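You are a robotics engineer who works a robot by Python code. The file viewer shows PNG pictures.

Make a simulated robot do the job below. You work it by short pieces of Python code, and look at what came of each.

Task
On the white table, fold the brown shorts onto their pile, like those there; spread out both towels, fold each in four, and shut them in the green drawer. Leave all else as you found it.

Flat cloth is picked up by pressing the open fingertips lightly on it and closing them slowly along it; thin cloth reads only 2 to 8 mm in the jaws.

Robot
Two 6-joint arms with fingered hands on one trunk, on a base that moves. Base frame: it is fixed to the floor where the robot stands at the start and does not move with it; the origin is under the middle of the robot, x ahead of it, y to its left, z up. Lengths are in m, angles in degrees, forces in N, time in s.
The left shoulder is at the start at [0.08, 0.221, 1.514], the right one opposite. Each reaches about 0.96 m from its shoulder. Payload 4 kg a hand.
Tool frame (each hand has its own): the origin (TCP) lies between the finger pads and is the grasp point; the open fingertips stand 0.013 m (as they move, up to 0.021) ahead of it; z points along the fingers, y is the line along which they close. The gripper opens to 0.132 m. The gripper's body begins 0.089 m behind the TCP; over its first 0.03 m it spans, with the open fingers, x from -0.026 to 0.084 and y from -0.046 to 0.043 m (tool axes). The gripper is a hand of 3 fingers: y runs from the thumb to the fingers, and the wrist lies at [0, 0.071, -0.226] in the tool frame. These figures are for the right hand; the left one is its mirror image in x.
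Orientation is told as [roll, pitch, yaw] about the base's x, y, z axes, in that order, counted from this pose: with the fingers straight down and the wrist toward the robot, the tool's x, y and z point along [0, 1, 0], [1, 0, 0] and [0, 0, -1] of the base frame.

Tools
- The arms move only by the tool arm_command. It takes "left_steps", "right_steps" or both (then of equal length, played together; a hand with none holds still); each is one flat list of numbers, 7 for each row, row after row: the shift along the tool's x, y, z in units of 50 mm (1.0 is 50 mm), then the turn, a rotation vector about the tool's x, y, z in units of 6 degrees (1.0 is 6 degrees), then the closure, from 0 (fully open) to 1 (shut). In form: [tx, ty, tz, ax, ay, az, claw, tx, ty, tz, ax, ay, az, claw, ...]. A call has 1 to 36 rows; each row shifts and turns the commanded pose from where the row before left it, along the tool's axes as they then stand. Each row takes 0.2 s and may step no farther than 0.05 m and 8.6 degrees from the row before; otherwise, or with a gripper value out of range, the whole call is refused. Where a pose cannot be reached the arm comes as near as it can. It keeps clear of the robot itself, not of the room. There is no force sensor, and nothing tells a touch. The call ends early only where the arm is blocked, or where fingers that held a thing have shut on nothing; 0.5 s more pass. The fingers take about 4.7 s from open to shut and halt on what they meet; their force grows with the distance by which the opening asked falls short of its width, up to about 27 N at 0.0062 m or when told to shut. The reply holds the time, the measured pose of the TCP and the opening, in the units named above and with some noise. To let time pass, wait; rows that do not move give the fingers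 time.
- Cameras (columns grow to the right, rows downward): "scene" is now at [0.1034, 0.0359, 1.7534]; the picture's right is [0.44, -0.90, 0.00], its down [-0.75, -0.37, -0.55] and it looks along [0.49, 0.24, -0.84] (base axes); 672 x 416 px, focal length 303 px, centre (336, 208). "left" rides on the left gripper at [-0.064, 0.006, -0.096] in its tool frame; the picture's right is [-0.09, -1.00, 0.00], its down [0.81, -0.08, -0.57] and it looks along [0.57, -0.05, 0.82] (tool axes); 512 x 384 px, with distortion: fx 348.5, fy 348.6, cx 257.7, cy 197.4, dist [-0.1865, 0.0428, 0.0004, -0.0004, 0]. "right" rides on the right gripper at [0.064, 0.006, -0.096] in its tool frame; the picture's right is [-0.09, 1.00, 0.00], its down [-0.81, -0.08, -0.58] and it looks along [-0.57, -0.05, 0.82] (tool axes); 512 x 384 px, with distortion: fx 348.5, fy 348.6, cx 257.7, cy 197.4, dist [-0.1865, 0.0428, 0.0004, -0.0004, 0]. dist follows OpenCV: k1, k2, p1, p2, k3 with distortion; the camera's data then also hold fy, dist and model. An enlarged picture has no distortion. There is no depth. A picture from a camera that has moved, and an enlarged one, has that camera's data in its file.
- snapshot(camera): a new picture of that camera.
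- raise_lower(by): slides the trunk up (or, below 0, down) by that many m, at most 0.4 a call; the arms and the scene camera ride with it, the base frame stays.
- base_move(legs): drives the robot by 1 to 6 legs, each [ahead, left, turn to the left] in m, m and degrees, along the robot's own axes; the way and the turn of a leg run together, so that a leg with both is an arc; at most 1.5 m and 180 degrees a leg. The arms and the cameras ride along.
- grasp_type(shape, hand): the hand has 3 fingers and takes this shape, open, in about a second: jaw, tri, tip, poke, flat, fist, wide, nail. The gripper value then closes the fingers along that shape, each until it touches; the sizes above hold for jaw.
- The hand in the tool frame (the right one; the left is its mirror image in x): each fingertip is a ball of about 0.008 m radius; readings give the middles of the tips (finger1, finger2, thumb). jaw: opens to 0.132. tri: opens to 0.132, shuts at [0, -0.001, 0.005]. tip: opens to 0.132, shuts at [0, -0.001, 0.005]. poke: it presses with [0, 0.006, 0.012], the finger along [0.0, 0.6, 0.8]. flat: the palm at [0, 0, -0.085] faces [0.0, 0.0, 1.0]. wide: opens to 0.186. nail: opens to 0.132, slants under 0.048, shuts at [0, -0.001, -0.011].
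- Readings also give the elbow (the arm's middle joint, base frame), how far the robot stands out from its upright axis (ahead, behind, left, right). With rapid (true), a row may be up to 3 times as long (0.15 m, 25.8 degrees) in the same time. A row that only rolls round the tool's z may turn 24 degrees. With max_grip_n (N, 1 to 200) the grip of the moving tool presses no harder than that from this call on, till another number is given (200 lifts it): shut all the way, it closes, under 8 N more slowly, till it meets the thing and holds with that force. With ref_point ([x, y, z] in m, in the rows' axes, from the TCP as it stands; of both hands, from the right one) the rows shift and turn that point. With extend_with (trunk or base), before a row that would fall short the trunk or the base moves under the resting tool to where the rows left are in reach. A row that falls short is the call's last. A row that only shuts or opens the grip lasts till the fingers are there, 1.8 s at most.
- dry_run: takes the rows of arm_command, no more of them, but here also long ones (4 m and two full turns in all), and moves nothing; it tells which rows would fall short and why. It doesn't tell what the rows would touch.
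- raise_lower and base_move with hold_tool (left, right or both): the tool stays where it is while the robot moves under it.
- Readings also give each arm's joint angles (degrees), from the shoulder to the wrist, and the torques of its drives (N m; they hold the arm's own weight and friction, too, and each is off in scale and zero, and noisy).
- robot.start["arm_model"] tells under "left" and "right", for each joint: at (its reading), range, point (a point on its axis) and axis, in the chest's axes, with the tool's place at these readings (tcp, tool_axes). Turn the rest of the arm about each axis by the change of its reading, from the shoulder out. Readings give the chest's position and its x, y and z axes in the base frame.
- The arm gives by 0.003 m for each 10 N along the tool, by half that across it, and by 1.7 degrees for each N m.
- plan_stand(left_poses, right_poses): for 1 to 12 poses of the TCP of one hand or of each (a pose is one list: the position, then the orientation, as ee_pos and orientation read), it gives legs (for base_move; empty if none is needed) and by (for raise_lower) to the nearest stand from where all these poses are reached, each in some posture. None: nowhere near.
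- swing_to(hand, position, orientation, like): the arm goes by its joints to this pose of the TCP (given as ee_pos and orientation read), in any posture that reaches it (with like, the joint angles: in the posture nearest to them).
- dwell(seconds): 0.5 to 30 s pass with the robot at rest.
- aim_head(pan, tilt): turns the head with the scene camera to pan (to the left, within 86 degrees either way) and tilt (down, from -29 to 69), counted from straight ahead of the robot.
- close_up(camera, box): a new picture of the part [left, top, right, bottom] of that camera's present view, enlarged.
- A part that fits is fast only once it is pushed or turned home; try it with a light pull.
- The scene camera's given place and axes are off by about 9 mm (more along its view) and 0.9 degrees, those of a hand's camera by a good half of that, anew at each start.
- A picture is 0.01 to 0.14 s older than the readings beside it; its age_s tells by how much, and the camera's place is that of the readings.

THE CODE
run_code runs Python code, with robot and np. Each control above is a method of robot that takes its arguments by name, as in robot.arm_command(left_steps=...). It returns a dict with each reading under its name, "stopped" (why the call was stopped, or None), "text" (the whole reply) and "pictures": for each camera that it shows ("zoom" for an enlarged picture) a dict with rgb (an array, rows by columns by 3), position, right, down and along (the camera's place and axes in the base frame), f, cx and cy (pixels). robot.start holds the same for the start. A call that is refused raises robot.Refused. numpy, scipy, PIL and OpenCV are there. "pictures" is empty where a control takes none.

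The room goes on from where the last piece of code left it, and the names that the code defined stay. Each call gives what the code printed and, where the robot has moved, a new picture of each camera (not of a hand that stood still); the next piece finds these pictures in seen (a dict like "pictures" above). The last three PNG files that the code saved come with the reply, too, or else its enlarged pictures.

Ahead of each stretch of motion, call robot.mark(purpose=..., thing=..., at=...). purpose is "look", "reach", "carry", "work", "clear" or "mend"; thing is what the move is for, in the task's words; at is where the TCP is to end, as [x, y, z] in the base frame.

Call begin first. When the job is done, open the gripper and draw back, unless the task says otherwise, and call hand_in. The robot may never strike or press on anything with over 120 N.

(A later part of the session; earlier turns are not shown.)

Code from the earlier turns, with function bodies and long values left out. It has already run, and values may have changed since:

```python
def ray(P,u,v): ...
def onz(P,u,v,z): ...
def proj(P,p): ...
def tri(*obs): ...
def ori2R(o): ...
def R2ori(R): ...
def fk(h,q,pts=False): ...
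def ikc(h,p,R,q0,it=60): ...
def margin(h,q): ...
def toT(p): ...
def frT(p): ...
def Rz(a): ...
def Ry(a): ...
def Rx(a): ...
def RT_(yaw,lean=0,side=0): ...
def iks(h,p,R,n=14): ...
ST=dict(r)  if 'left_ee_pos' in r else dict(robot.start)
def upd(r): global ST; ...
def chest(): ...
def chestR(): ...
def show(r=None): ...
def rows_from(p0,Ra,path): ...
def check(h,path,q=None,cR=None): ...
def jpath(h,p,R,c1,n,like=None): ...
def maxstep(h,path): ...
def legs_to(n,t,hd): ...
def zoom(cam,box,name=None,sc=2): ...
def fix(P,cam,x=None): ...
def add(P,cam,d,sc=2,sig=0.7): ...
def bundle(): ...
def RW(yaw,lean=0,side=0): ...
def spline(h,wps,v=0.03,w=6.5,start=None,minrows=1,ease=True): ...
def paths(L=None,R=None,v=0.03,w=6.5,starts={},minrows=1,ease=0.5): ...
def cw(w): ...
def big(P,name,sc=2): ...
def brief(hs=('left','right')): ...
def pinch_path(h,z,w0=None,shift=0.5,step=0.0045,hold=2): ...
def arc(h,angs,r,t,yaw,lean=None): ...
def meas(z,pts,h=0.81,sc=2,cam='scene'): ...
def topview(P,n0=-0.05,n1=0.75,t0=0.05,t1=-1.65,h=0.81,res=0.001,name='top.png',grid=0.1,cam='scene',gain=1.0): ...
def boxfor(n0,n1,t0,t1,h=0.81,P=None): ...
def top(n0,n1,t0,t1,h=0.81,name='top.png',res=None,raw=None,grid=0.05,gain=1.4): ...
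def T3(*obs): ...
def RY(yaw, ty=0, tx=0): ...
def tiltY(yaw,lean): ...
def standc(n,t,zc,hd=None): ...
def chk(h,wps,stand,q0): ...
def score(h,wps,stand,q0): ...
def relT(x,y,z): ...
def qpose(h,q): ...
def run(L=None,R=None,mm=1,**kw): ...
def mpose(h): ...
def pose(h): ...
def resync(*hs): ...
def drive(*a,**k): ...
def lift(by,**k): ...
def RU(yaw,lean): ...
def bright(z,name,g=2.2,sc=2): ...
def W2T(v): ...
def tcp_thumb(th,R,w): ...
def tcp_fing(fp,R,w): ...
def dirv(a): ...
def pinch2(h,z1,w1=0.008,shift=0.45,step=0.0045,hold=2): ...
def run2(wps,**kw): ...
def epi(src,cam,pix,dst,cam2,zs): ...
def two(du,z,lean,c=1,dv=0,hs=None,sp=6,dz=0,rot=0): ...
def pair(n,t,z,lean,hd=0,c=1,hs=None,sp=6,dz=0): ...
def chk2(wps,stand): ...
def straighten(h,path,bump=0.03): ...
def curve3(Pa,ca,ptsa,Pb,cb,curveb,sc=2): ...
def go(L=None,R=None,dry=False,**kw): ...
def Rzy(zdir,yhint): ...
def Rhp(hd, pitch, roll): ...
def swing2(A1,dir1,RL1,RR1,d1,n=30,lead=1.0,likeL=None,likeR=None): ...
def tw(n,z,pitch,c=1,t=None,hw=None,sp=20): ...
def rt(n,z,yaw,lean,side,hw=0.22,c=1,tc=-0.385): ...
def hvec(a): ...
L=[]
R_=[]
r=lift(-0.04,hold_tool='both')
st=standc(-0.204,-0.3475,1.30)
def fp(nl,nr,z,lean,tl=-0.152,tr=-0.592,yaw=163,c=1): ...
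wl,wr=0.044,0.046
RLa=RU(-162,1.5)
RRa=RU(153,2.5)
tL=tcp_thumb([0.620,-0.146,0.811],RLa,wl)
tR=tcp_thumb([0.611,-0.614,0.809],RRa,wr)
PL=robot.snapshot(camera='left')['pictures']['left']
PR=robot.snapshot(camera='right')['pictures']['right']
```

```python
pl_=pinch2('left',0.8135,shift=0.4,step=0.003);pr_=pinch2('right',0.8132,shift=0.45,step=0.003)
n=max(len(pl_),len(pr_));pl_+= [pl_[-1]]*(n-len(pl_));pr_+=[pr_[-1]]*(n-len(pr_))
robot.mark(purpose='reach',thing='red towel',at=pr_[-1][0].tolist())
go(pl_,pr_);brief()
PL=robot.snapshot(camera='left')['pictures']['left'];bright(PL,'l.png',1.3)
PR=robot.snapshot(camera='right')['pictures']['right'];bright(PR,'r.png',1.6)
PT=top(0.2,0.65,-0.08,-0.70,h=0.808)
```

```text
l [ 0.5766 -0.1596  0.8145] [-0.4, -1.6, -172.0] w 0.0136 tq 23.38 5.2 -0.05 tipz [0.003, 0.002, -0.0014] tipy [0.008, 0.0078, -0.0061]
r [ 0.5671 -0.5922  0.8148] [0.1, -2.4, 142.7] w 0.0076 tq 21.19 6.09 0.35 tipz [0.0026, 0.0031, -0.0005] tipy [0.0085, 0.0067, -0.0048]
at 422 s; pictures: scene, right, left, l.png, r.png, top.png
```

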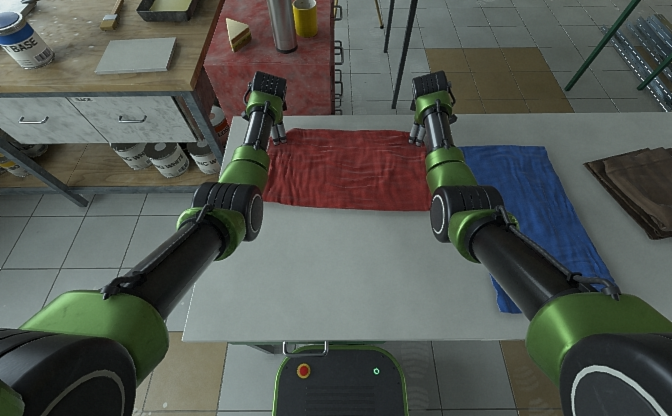

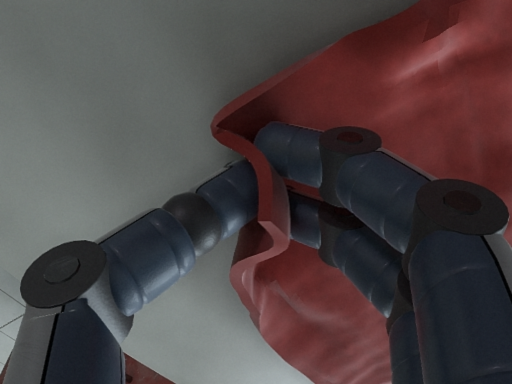

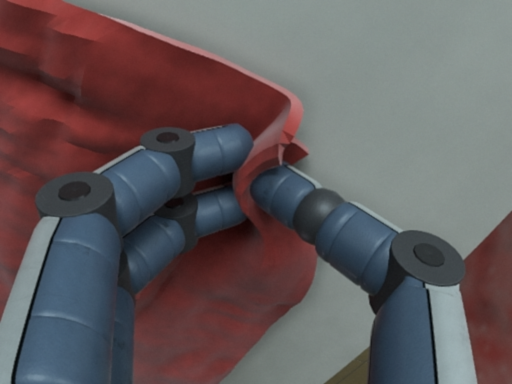

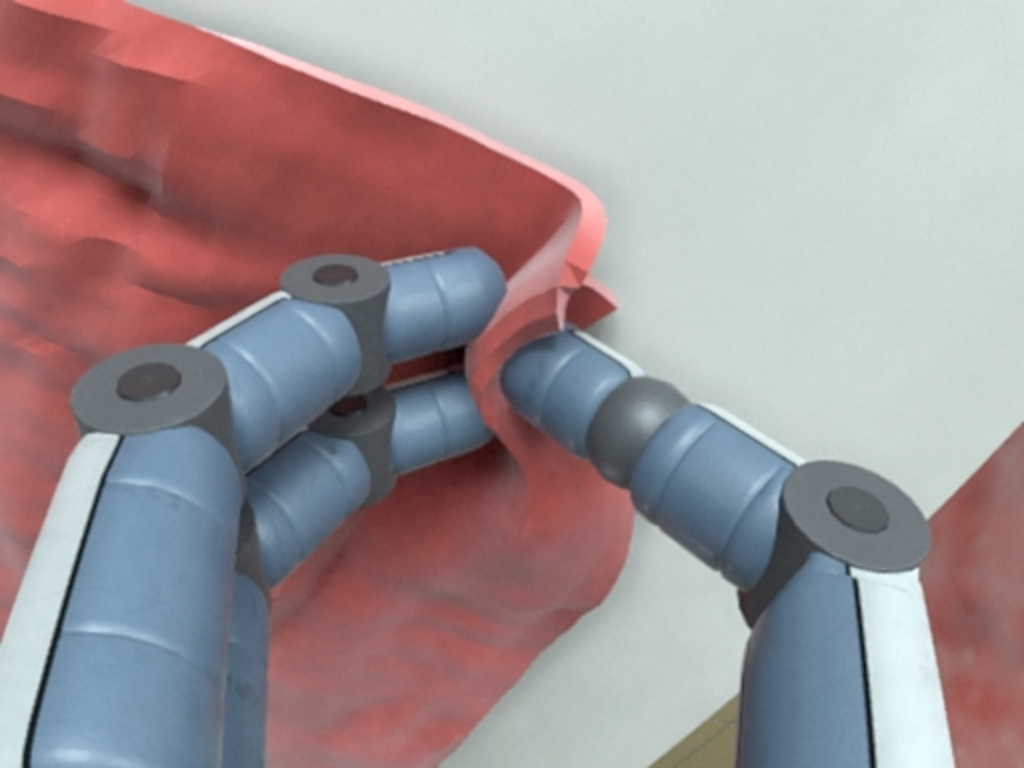

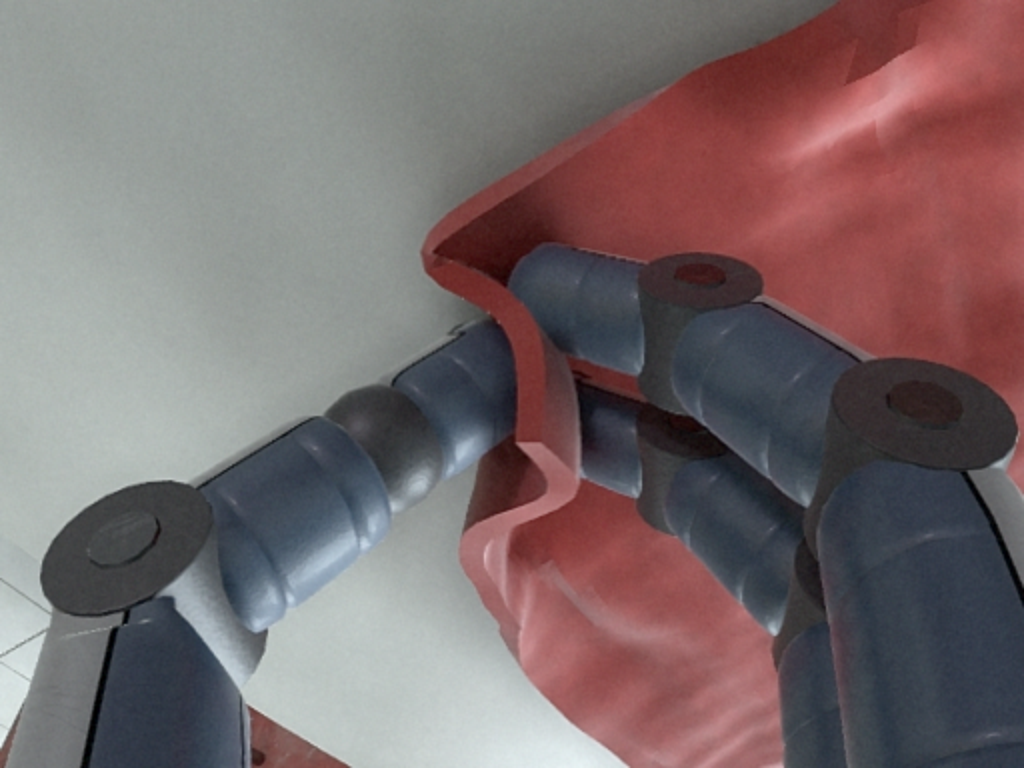

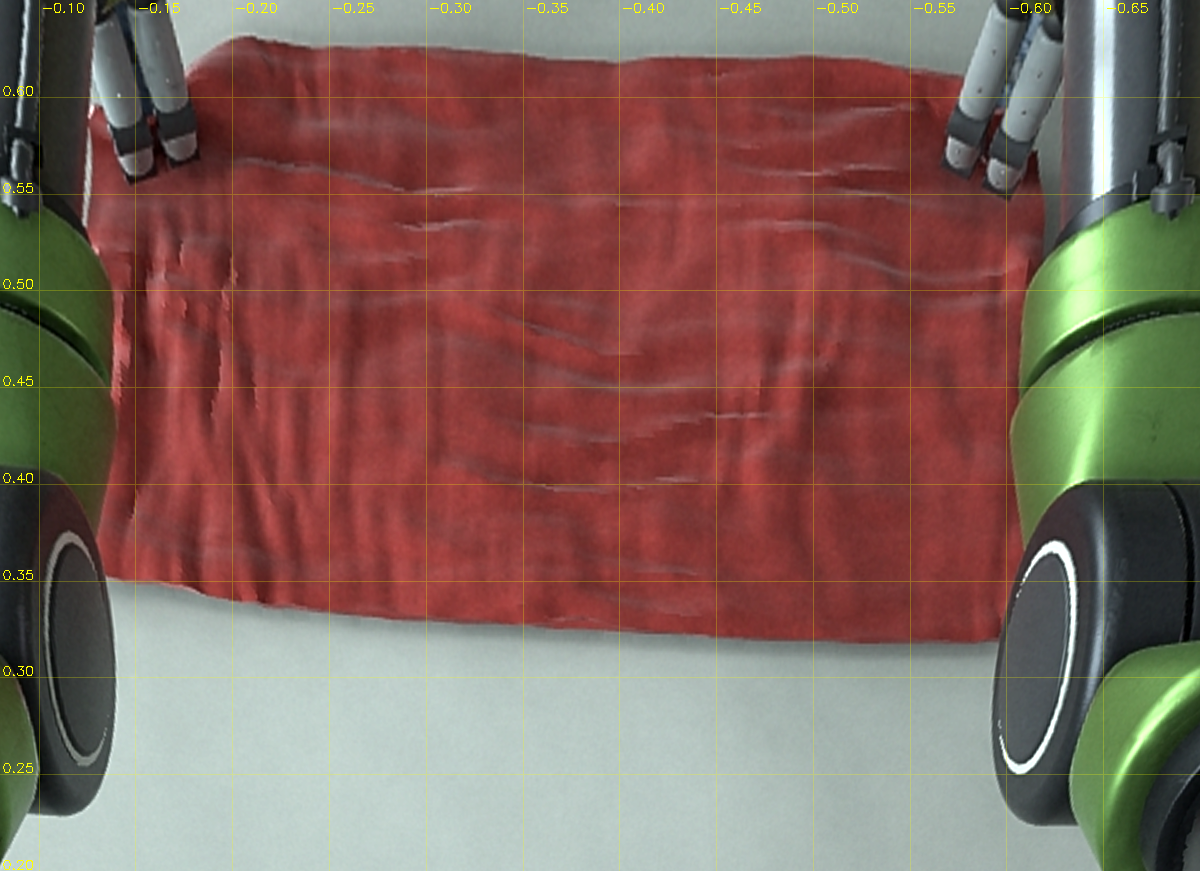

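```python
pl=toT(pose('left')[0]);pr=toT(pose('right')[0])
eL=np.array([0.387,-0.160,0.836]);eR=np.array([0.356,-0.592,0.836])
def arcpt(p0,p1,a,hgt):
    s=(1-np.cos(np.radians(a)))/2;p=p0+(p1-p0)*s;p[2]+=hgt*np.sin(np.radians(a));return p
wps=[]
for a,lean in ((25,3),(55,12),(90,25),(125,37),(155,44),(180,46)):
    s=a/180
    wps.append(((arcpt(pl,eL,a,0.066),RW(-162-5*s,lean,0),1),(arcpt(pr,eR,a,0.074),RW(153+12*s,lean,0),1)))
robot.mark(purpose='work',thing='red towel',at=frT(eR).tolist())
run2(wps,v=0.016)
robot.dwell(seconds=0.5)
PL=robot.snapshot(camera='left')['pictures']['left'];bright(PL,'l.png',1.3)
PR=robot.snapshot(camera='right')['pictures']['right'];bright(PR,'r.png',1.6)
PT=top(0.2,0.65,-0.08,-0.70,h=0.812)
```

```text
left 23 {'err': 0.0001, 'margin': 16.1, 'maxstep': 5.9, 'elbow_z': 0.924, 'q': [-8.0, -12.0, 0.0, 112.0, -52.0, -22.0, -120.0]}
right 23 {'err': 0.0001, 'margin': 17.6, 'maxstep': 6.1, 'elbow_z': 0.924, 'q': [0.0, -17.0, 0.0, 116.0, -35.0, -16.0, -135.0]}
l [ 0.3869 -0.1613  0.8361] [13.0, 44.4, -171.7] w 0.0114 tq 7.08 6.93 0.56 tipz [0.0034, 0.002, -0.0005] tipy [0.0076, 0.0078, -0.007]
r [ 0.3558 -0.5918  0.8353] [-15.0, 44.1, 148.5] w 0.0076 tq 5.36 8.18 0.79 tipz [0.0031, 0.0031, 0.0] tipy [0.0071, 0.0067, -0.0042]
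at 429 s; pictures: scene, right, left, l.png, r.png, top.png
```

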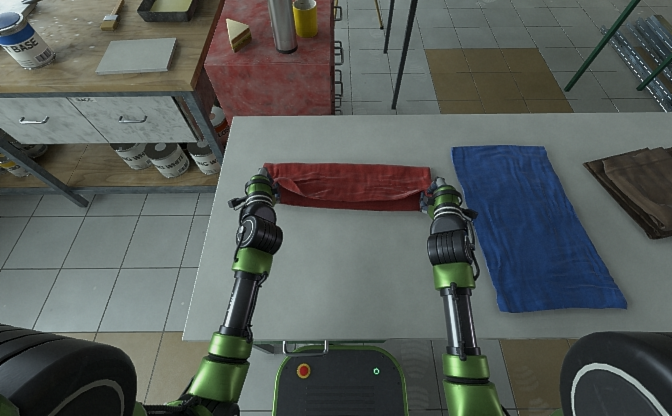

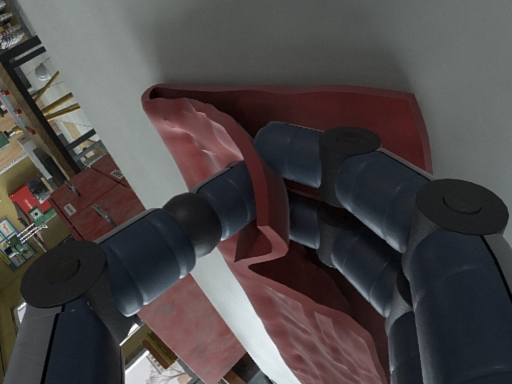

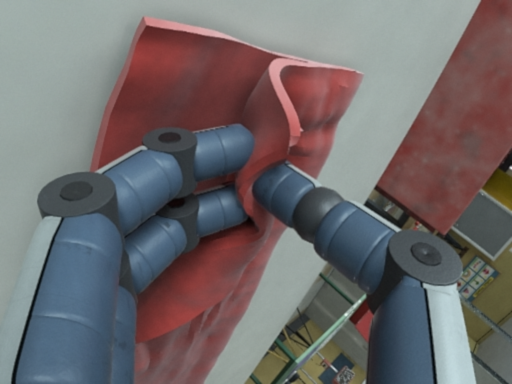

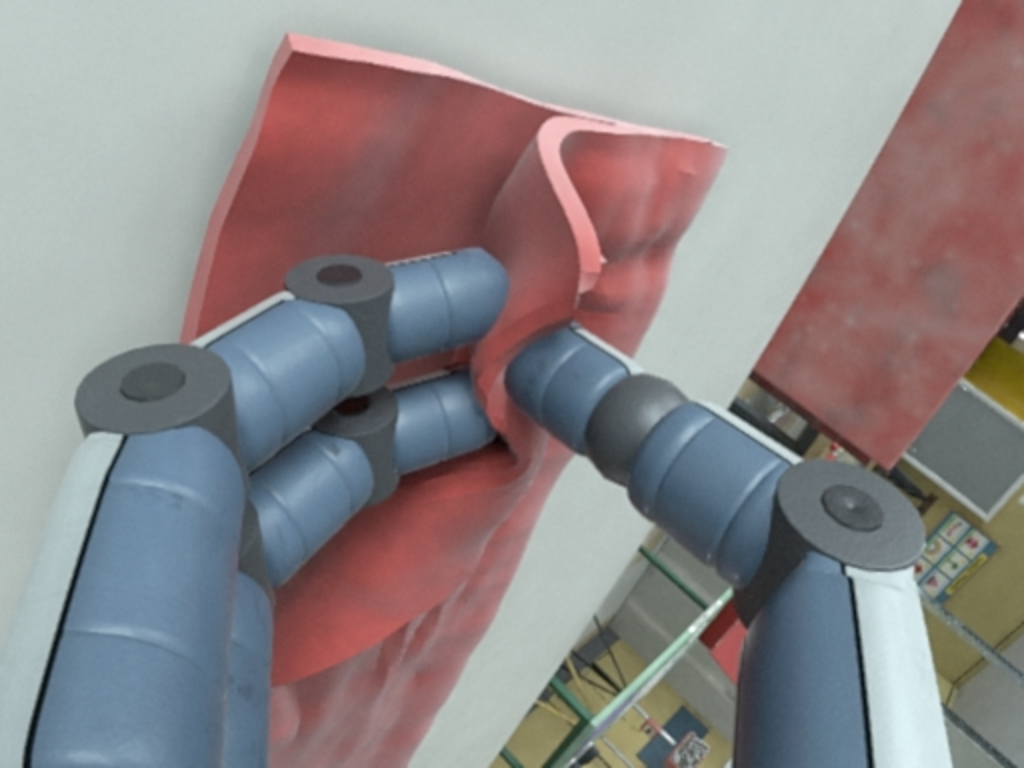

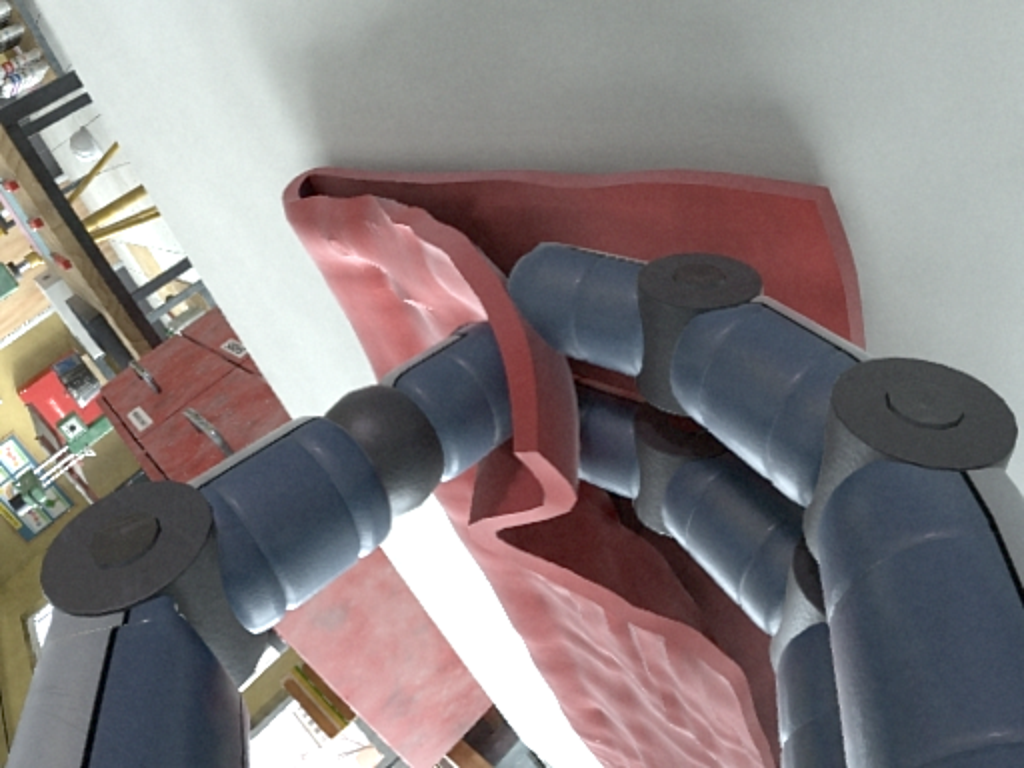

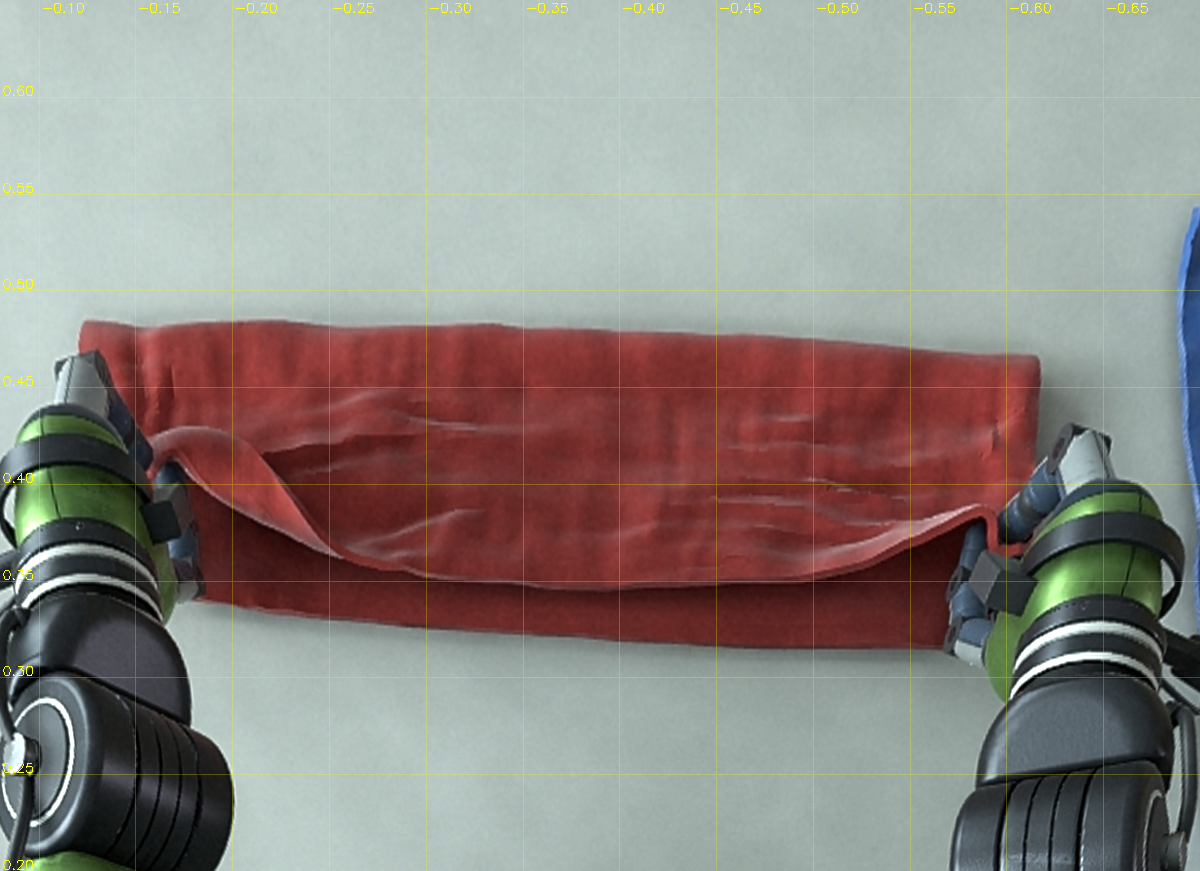

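```python
RLe=RW(-167,46,0);RRe=RW(165,46,0)
robot.mark(purpose='clear',thing='red towel',at=frT([0.285,-0.60,0.862]).tolist())
run2([((eL+[-0.002,0,0.002],RLe,cw(0.022)),(eR+[0.0,0,0.002],RRe,cw(0.02))),
      ((eL+[-0.012,0.001,0.007],RLe,cw(0.036)),(eR+[-0.008,-0.001,0.007],RRe,cw(0.034))),
      ((eL+[-0.055,0.006,0.008],RLe,cw(0.04)),(eR+[-0.045,-0.006,0.008],RRe,cw(0.04))),
      ((eL+[-0.095,0.010,0.026],RLe,cw(0.044)),(eR+[-0.072,-0.010,0.026],RRe,cw(0.044)))],v=0.008)
robot.dwell(seconds=0.8)
PL=robot.snapshot(camera='left')['pictures']['left'];bright(PL,'l.png',1.3)
PR=robot.snapshot(camera='right')['pictures']['right'];bright(PR,'r.png',1.6)
PT=top(0.2,0.65,-0.08,-0.70,h=0.812)
```

```text
left 22 {'err': 0.0002, 'margin': 20.4, 'maxstep': 1.6, 'elbow_z': 0.926, 'q': [-10.0, -27.0, 0.0, 127.0, -53.0, -23.0, -119.0]}
right 22 {'err': 0.0001, 'margin': 19.5, 'maxstep': 1.2, 'elbow_z': 0.931, 'q': [3.0, -28.0, 0.0, 128.0, -24.0, -15.0, -146.0]}
l [ 0.2916 -0.1514  0.8628] [13.1, 44.4, -171.6] w 0.0408 tq 1.29 6.99 0.63 tipz [0.0065, 0.0052, 0.0052] tipy [0.029, 0.0292, -0.0315]
r [ 0.2838 -0.6021  0.8614] [-15.1, 44.1, 148.5] w 0.0424 tq 1.09 8.08 1.08 tipz [0.0055, 0.0044, 0.0037] tipy [0.0288, 0.0291, -0.0306]
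at 435 s; pictures: scene, right, left, l.png, r.png, top.png
```

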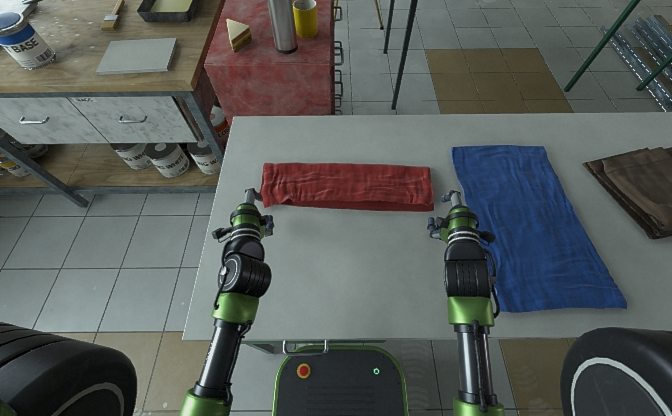

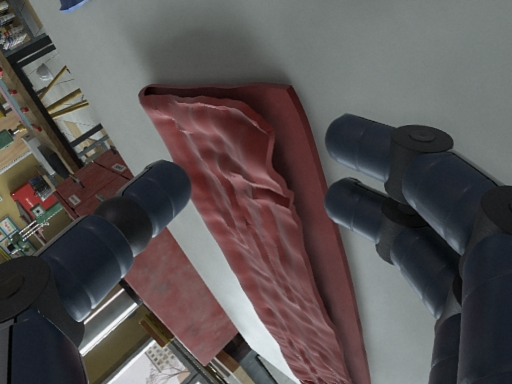

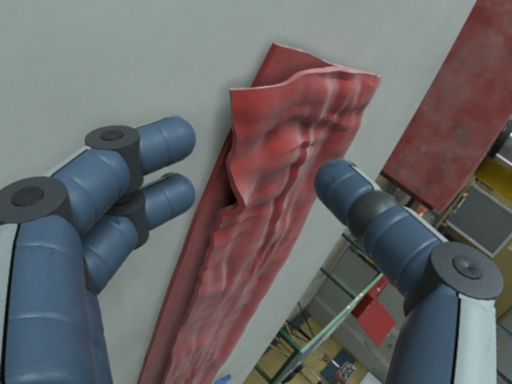

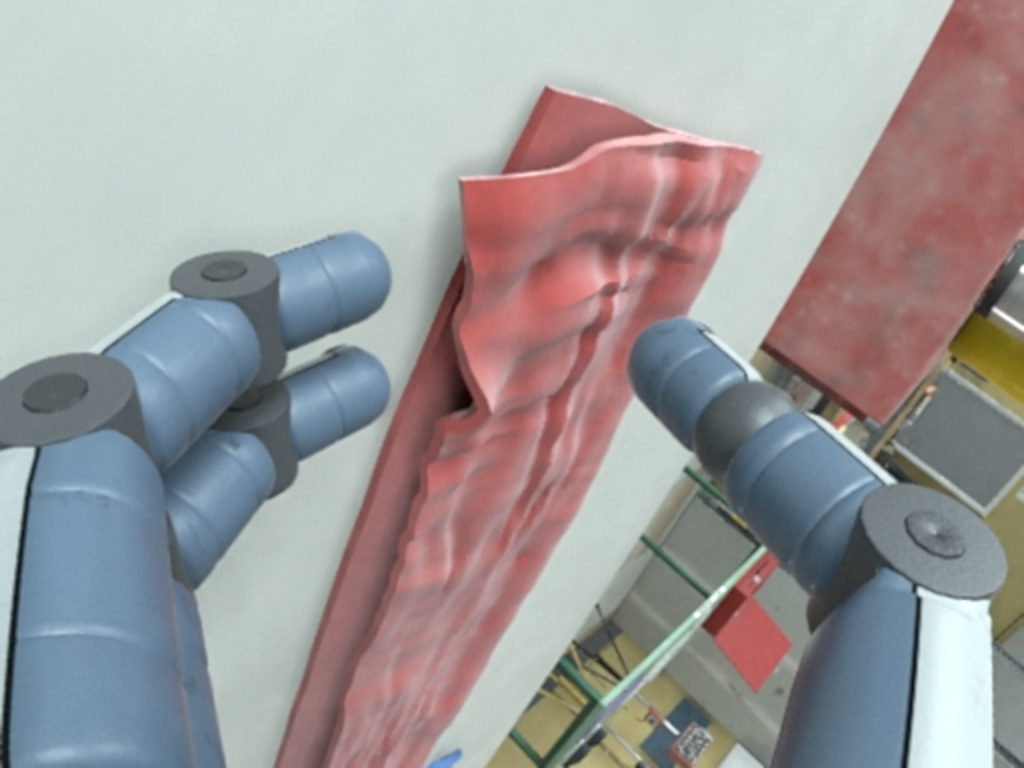

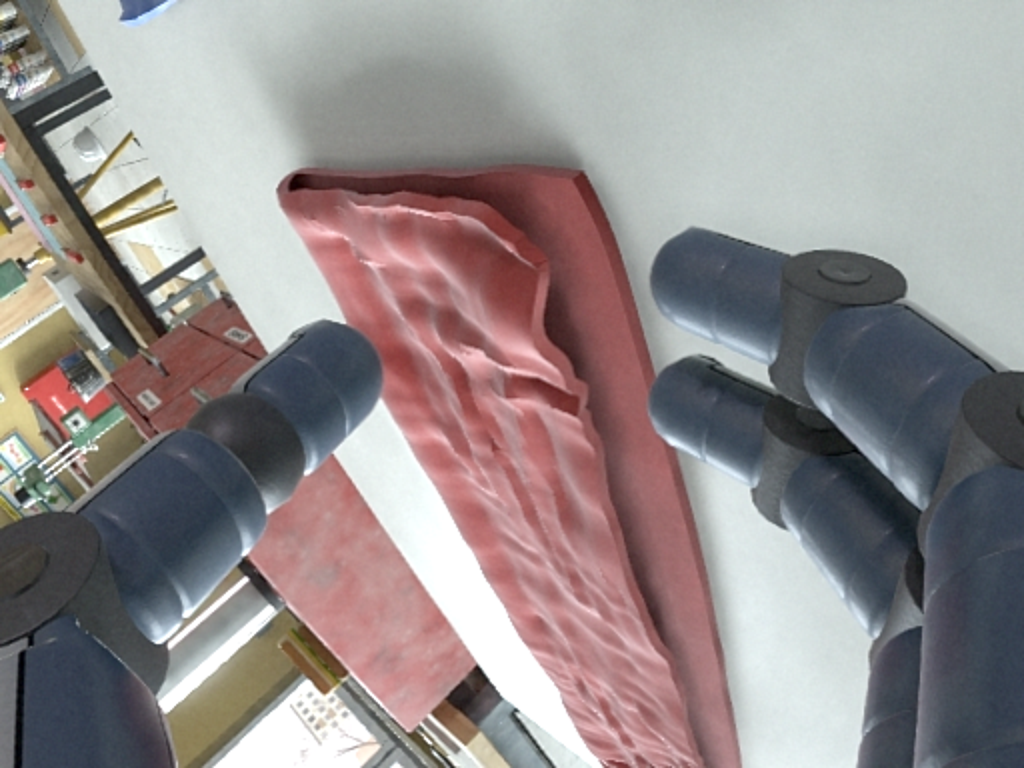

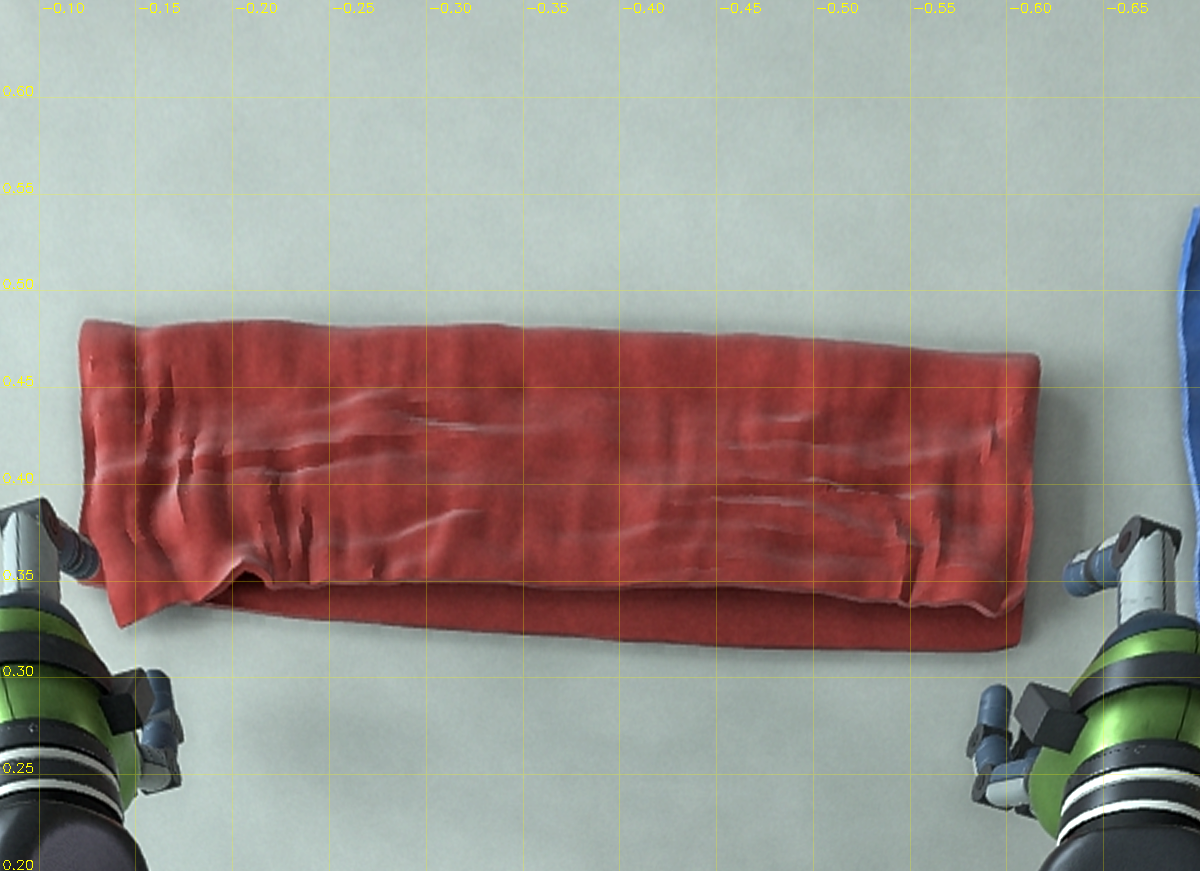

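```python
for zc in (1.30,1.34,1.37):
    st=standc(-0.204,-0.3475,zc)
    print(zc,'pinch',chk('left',[((0.40,-0.14,0.87),RW(-100,8,0)),((0.415,-0.145,0.816),RU(-92,3)),((0.415,-0.17,0.93),RW(-92,10,8)),((0.41,-0.22,0.975),RW(-92,10,15))],st,[-5,10,0,100,-20,-80,-100]))
    for tb in (-0.62,-0.70):
        st=standc(-0.204,tb,zc)
        print('   end',tb,chk('left',[((0.41,-0.22+tb+0.3475,0.975),RW(-92,10,15)),((0.40,-0.56,0.90),RW(-92,10,30)),((0.395,-0.575,0.842),RW(-92,10,40)),((0.395,-0.65,0.86),RW(-92,10,40))],st,[-5,10,0,100,-20,-80,-100]))
print(meas(PL,[(548,88),(640,122),(755,150),(462,180),(590,155),(680,135)],h=0.81,cam='left'))
Z=zoom('left',[210,20,400,160]);bright(Z,'l.png',1.1)
```

```text
1.3 pinch ok10 ok8 ok1 XX0 [ -24.   33.   92.  -67. -115. -104.]
   end -0.62 XX0 XX0 XX0 XX0 [ -43.   57.   15.  -68. -115.  -57.]
   end -0.7 XX0 ok2 ok2 XX0 [ -38.   37.   52.  -79. -115.  -78.]
1.34 pinch ok14 ok13 ok5 XX0 [ -24.   30.   90.  -64. -115.  -98.]
   end -0.62 XX0 XX0 ok0 XX0 [ -43.   57.    8.  -65. -115.  -50.]
   end -0.7 XX0 ok4 ok4 XX0 [ -38.   40.   41.  -75. -115.  -69.]
1.37 pinch ok18 ok17 ok7 ok1 [ -24.   28.   87.  -62. -114.  -94.]
   end -0.62 ok1 ok0 XX4 XX0 [ -43.   49.   22.  -66. -115.  -55.]
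   end -0.7 ok1 ok5 ok5 ok1 [ -38.   43.   29.  -71. -114.  -60.]
(548, 88) [ 0.3416 -0.1175  0.81  ]
(640, 122) [ 0.3885 -0.1228  0.81  ]
(755, 150) [ 0.4815 -0.1268  0.81  ]
(462, 180) [ 0.3225 -0.1421  0.81  ]
(590, 155) [ 0.37   -0.1343  0.81  ]
(680, 135) [ 0.4156 -0.1252  0.81  ]
[array([ 0.3416, -0.1175,  0.81  ]), array([ 0.3885, -0.1228,  0.81  ]), array([ 0.4815, -0.1268,  0.81  ]), array([ 0.3225, -0.1421,  0.81  ]), array([ 0.37  , -0.1343,  0.81  ]), array([ 0.4156, -0.1252,  0.81  ])]
at 435 s; pictures: l.png
```

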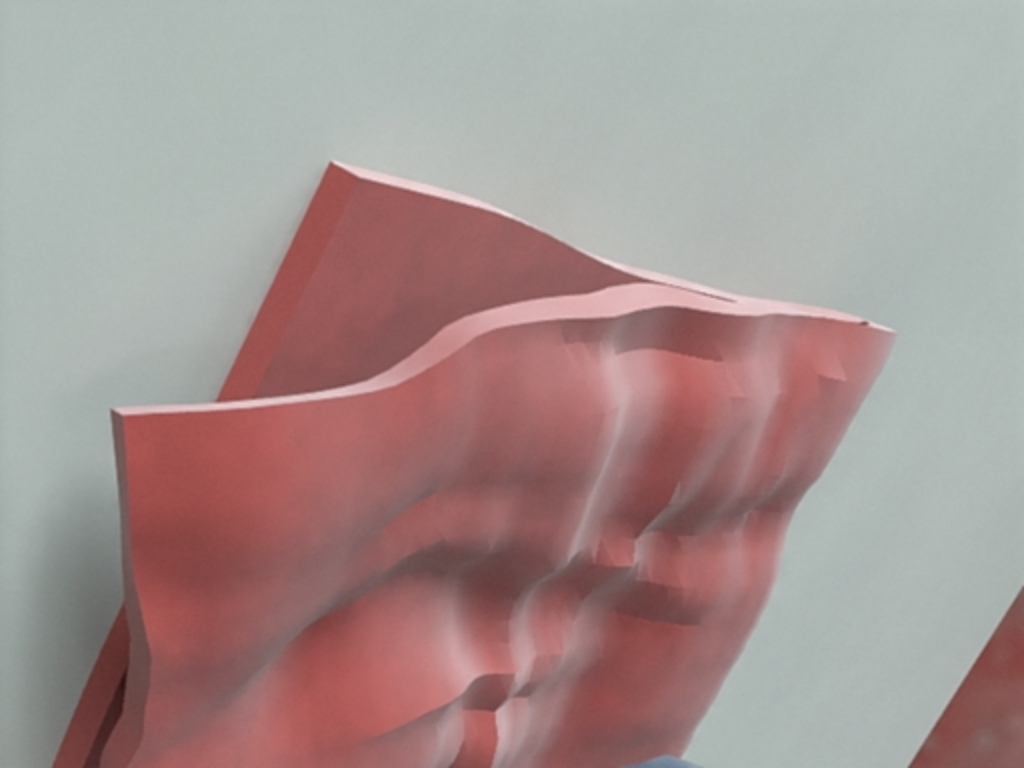

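```python
for zc in (1.30,1.36):
    st=standc(-0.204,-0.3475,zc)
    print(zc,'up',chk('left',[((0.415,-0.145,0.816),RU(-92,3)),((0.415,-0.155,0.88),RW(-92,8,3)),((0.41,-0.185,0.94),RW(-94,16,10))],st,[-5,10,0,100,-20,-80,-100]))
    for tb in (-0.70,-0.74):
        st=standc(-0.204,tb,zc)
        print('   end',tb,chk('left',[((0.41,-0.185+tb+0.3475,0.94),RW(-94,16,10)),((0.40,-0.57,0.89),RW(-96,18,24)),((0.395,-0.58,0.842),RW(-96,18,32)),((0.395,-0.65,0.86),RW(-100,22,30))],st,[-5,10,0,100,-20,-80,-100]))
```

```text
1.3 up ok8 ok5 ok4 [ -19.   25.  100.  -59. -111. -100.]
   end -0.7 ok4 ok9 ok10 ok8 [ -38.   25.   76.  -77. -107.  -83.]
   end -0.74 ok4 ok12 ok13 ok11 [ -35.   21.   82.  -77. -104.  -86.]
1.36 up ok15 ok11 ok9 [ -19.   21.   95.  -56. -106.  -92.]
   end -0.7 ok9 ok12 ok12 ok11 [ -38.   25.   65.  -74. -104.  -73.]
   end -0.74 ok9 ok15 ok15 ok14 [ -35.   21.   72.  -75. -101.  -76.]
at 435 s; pictures: none, as the robot has not moved
```

```python
w=0.048;RLs=RU(-91,4)
tL=tcp_thumb([0.413,-0.110,0.809],RLs,w);tL[2]=0.8145;print(tL)
robot.mark(purpose='reach',thing='red towel',at=frT(tL).tolist())
run(L=[((0.35,-0.143,0.872),RW(-135,28,0),cw(0.046)),(tL+[-0.004,0.001,0.03],RW(-95,5,-4),cw(w)),(tL,RLs,cw(w))],v=0.018,w=7)
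PL=robot.snapshot(camera='left')['pictures']['left'];bright(PL,'l.png',1.3)
```

```text
[ 0.4124 -0.1421  0.8145]
left 18 {'err': 0.0, 'margin': 7.9, 'maxstep': 7.0, 'elbow_z': 0.924, 'q': [-7.0, 26.0, 0.0, 81.0, -38.0, -107.0, -95.0]}
l [ 0.4119 -0.1429  0.8173] [-0.2, -3.9, -101.2] w 0.0452 tq 16.11 3.67 0.12 tipz [0.0049, 0.0054, 0.0052] tipy [0.0309, 0.0314, -0.0326]
at 440 s; pictures: scene, left, l.png
```

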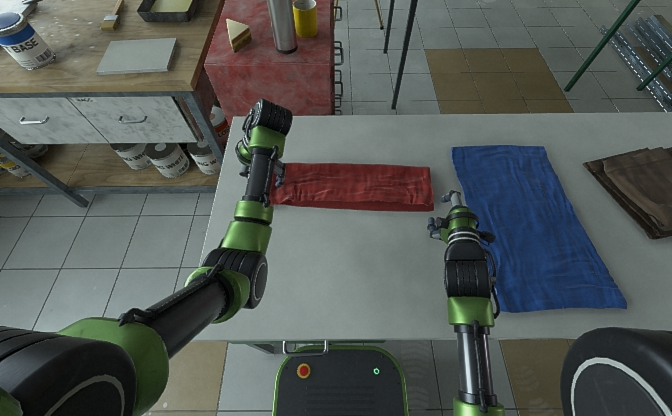

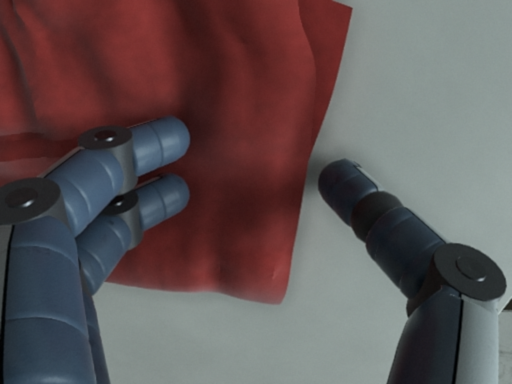

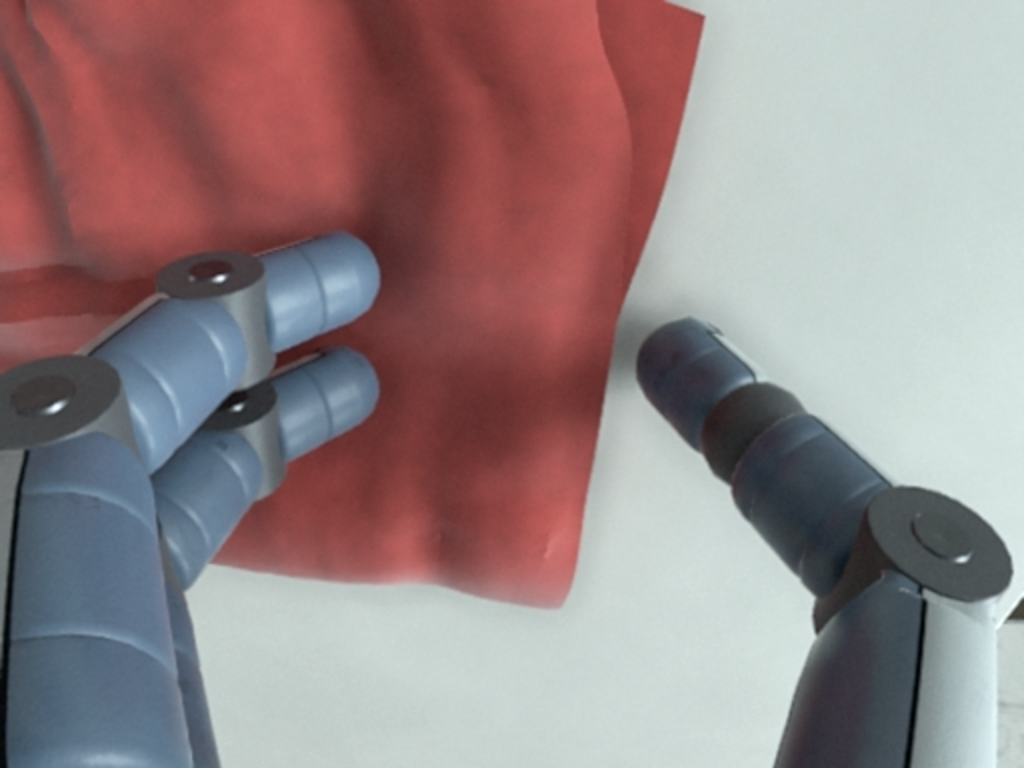

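```python
pp=pinch2('left',0.813,shift=0.47,step=0.003)
for k in range(len(pp)):
    q,Rq,c=pp[k]; q=q.copy(); q[2]=min(q[2],0.8138); pp[k]=(q,Rq,c)
robot.mark(purpose='reach',thing='red towel',at=pp[-1][0].tolist())
go(L=pp); brief()
PL=robot.snapshot(camera='left')['pictures']['left'];bright(PL,'l.png',1.3)
PT=top(0.28,0.55,-0.08,-0.68,h=0.812)
```

```text
l [ 0.4127 -0.1605  0.8156] [0.0, -3.8, -101.0] w 0.0164 tq 15.93 4.13 -0.22 tipz [0.002, 0.0015, 0.0003] tipy [0.0098, 0.0093, -0.01]
r [ 0.2845 -0.6022  0.861 ] [-15.1, 44.1, 148.5] w 0.0424 tq 0.69 8.36 0.96 tipz [0.0055, 0.0044, 0.0037] tipy [0.0288, 0.0291, -0.0306]
at 444 s; pictures: scene, left, l.png, top.png
```

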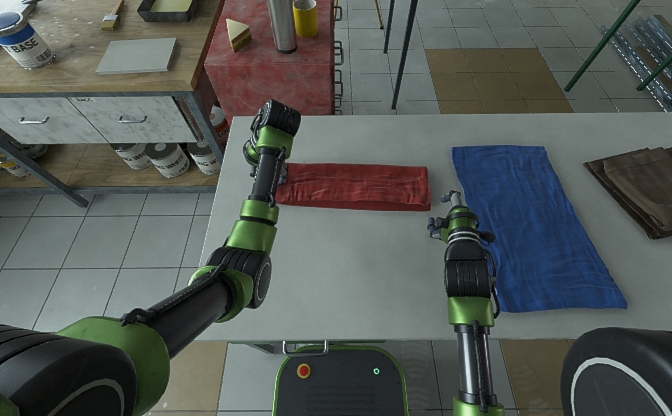

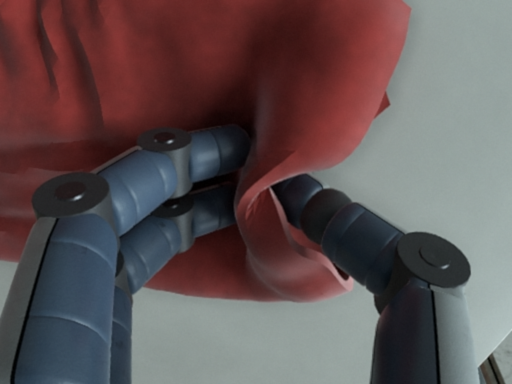

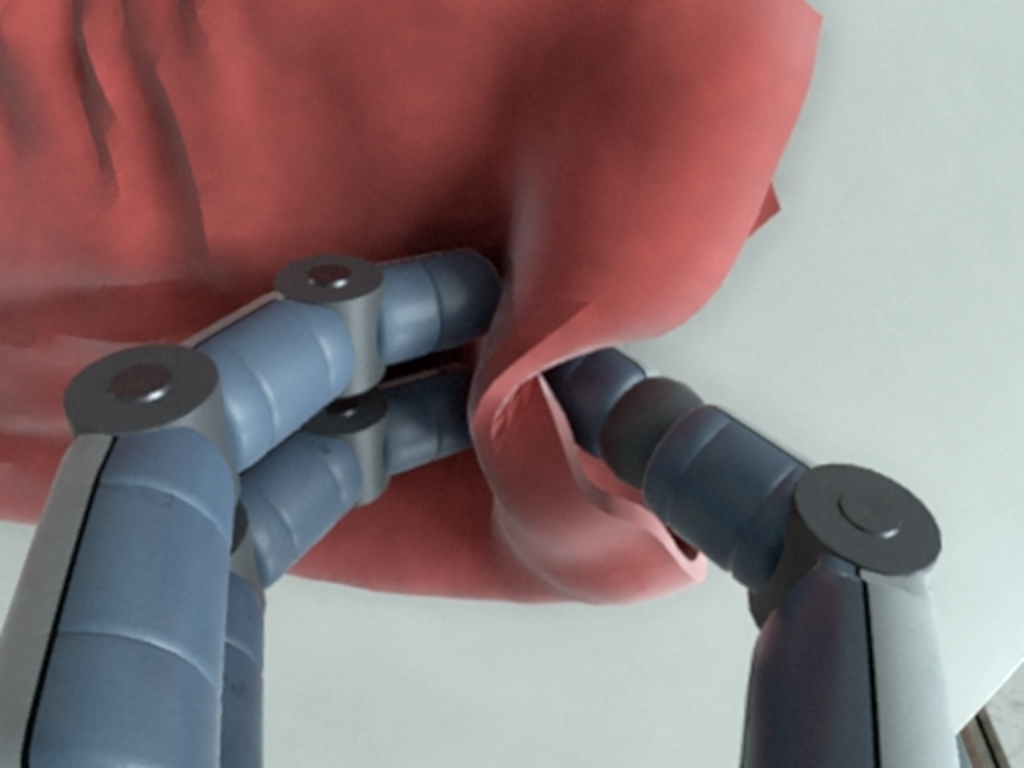

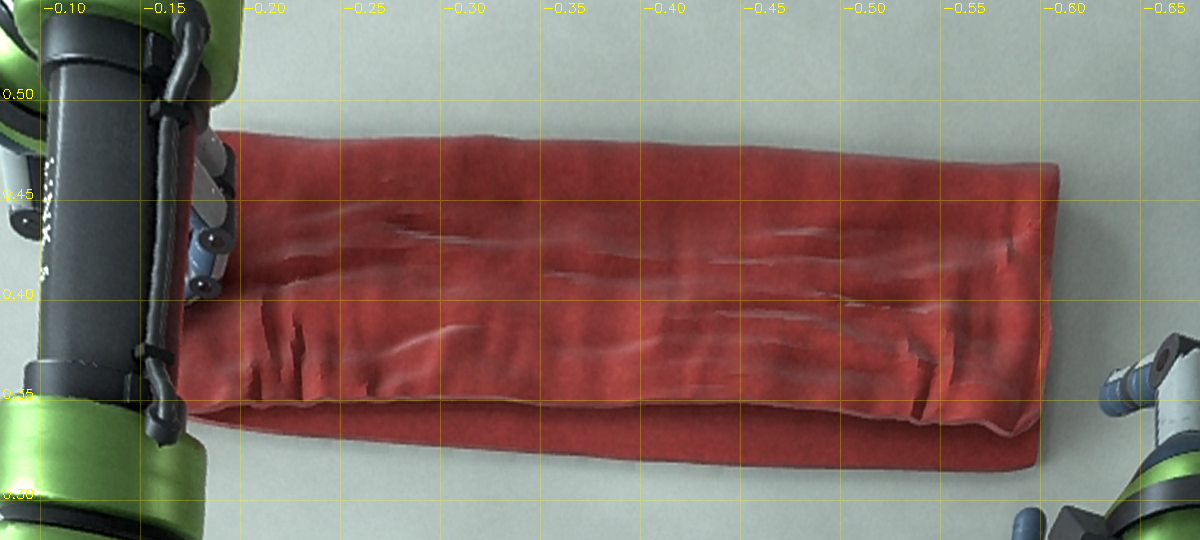

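```python
st=standc(-0.204,-0.3475,1.30)
print('up',chk('left',[((0.413,-0.17,0.85),RW(-91,4,-2)),((0.412,-0.21,0.912),RW(-94,16,8))],st,ST['left_joint angles']))
st=standc(-0.204,-0.6575,1.30)
print('end',chk('left',[((0.412,-0.52,0.912),RW(-94,16,8)),((0.402,-0.555,0.88),RW(-95,18,22)),((0.398,-0.568,0.842),RW(-95,18,30)),((0.398,-0.635,0.85),RW(-98,22,28))],st,[-5,10,0,100,-20,-80,-100]))
```

```text
up ok4 ok5 [ -21.   24.   97.  -56. -110.  -94.]
end ok5 ok7 ok7 ok6 [ -40.   28.   70.  -74. -109.  -77.]
at 444 s; pictures: none, as the robot has not moved
```

```python
robot.mark(purpose='work',thing='red towel',at=frT([0.398,-0.568,0.845]).tolist())
run(L=[((0.413,-0.17,0.85),RW(-91,5,-2),1),((0.410,-0.21,0.912),RW(-94,16,8),1)],v=0.018)
r=drive(-0.204,-0.6575);print(r['stopped']);brief()
pT=toT(pose('left')[0])
run(L=[((0.402,-0.553,0.882),RW(-95,18,22),1),((0.398,-0.566,0.848),RW(-95,18,30),1)],v=0.016)
robot.dwell(seconds=0.5)
PL=robot.snapshot(camera='left')['pictures']['left'];bright(PL,'l.png',1.3)
PT=top(0.25,0.55,-0.28,-0.70,h=0.815)
show()
```

```text
left 8 {'err': 0.0001, 'margin': 4.5, 'maxstep': 3.4, 'elbow_z': 0.973, 'q': [-21.0, 24.0, 0.0, 97.0, -56.0, -110.0, -94.0]}
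l [ 0.4104 -0.2111  0.9118] [15.1, 9.0, -103.8] w 0.0152 tq 19.73 6.29 0.18 tipz [0.0037, 0.0032, 0.0003] tipy [0.0102, 0.0097, -0.01]
None
l [ 0.4101 -0.5191  0.9119] [15.1, 9.0, -103.3] w 0.0152 tq 19.29 5.78 0.31 tipz [0.0037, 0.0032, 0.0003] tipy [0.0102, 0.0097, -0.01]
r [ 0.2876 -0.911   0.8602] [-15.2, 44.1, 148.9] w 0.0424 tq 0.62 8.68 0.97 tipz [0.0055, 0.0044, 0.0037] tipy [0.0288, 0.0291, -0.0306]
left 7 {'err': 0.0, 'margin': 4.6, 'maxstep': 4.0, 'elbow_z': 0.971, 'q': [-33.0, 24.0, 0.0, 76.0, -75.0, -108.0, -82.0]}
l [ 0.3979 -0.5656  0.8484] [15.2, 31.4, -106.1] w 0.0136 tq 19.14 5.85 -0.06 tipz [0.0025, 0.0027, 0.0014] tipy [0.0088, 0.009, -0.0095]
t 450.3 stopped None base [0.4623, 0.0869, -10.2] baseT [-0.1976 -0.6556] chest z 1.3006
  left T [ 0.3979 -0.5656  0.8484] ori [15.2, 31.4, -106.1] w 0.0136 q [-33.6, 23.9, 0.0, 76.7, -75.1, -107.9, -82.2]
     tips [[-0.0121, 0.0088, 0.0025], [0.0127, 0.009, 0.0027], [0.0, -0.0095, 0.0014]] tq [0.31, 19.14, -0.25, 5.85, -0.93, -0.06, 0.02]
  right T [ 0.2877 -0.9104  0.8604] ori [-15.1, 44.1, 149.0] w 0.0424 q [3.6, -28.8, 0.0, 127.5, -22.6, -14.6, -146.8]
     tips [[0.0118, 0.0288, 0.0055], [-0.0123, 0.0291, 0.0044], [-0.0004, -0.0306, 0.0037]] tq [0.04, 0.68, -0.26, 8.34, -0.01, 0.94, 0.09]
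at 451 s; pictures: scene, right, left, l.png, top.png
```

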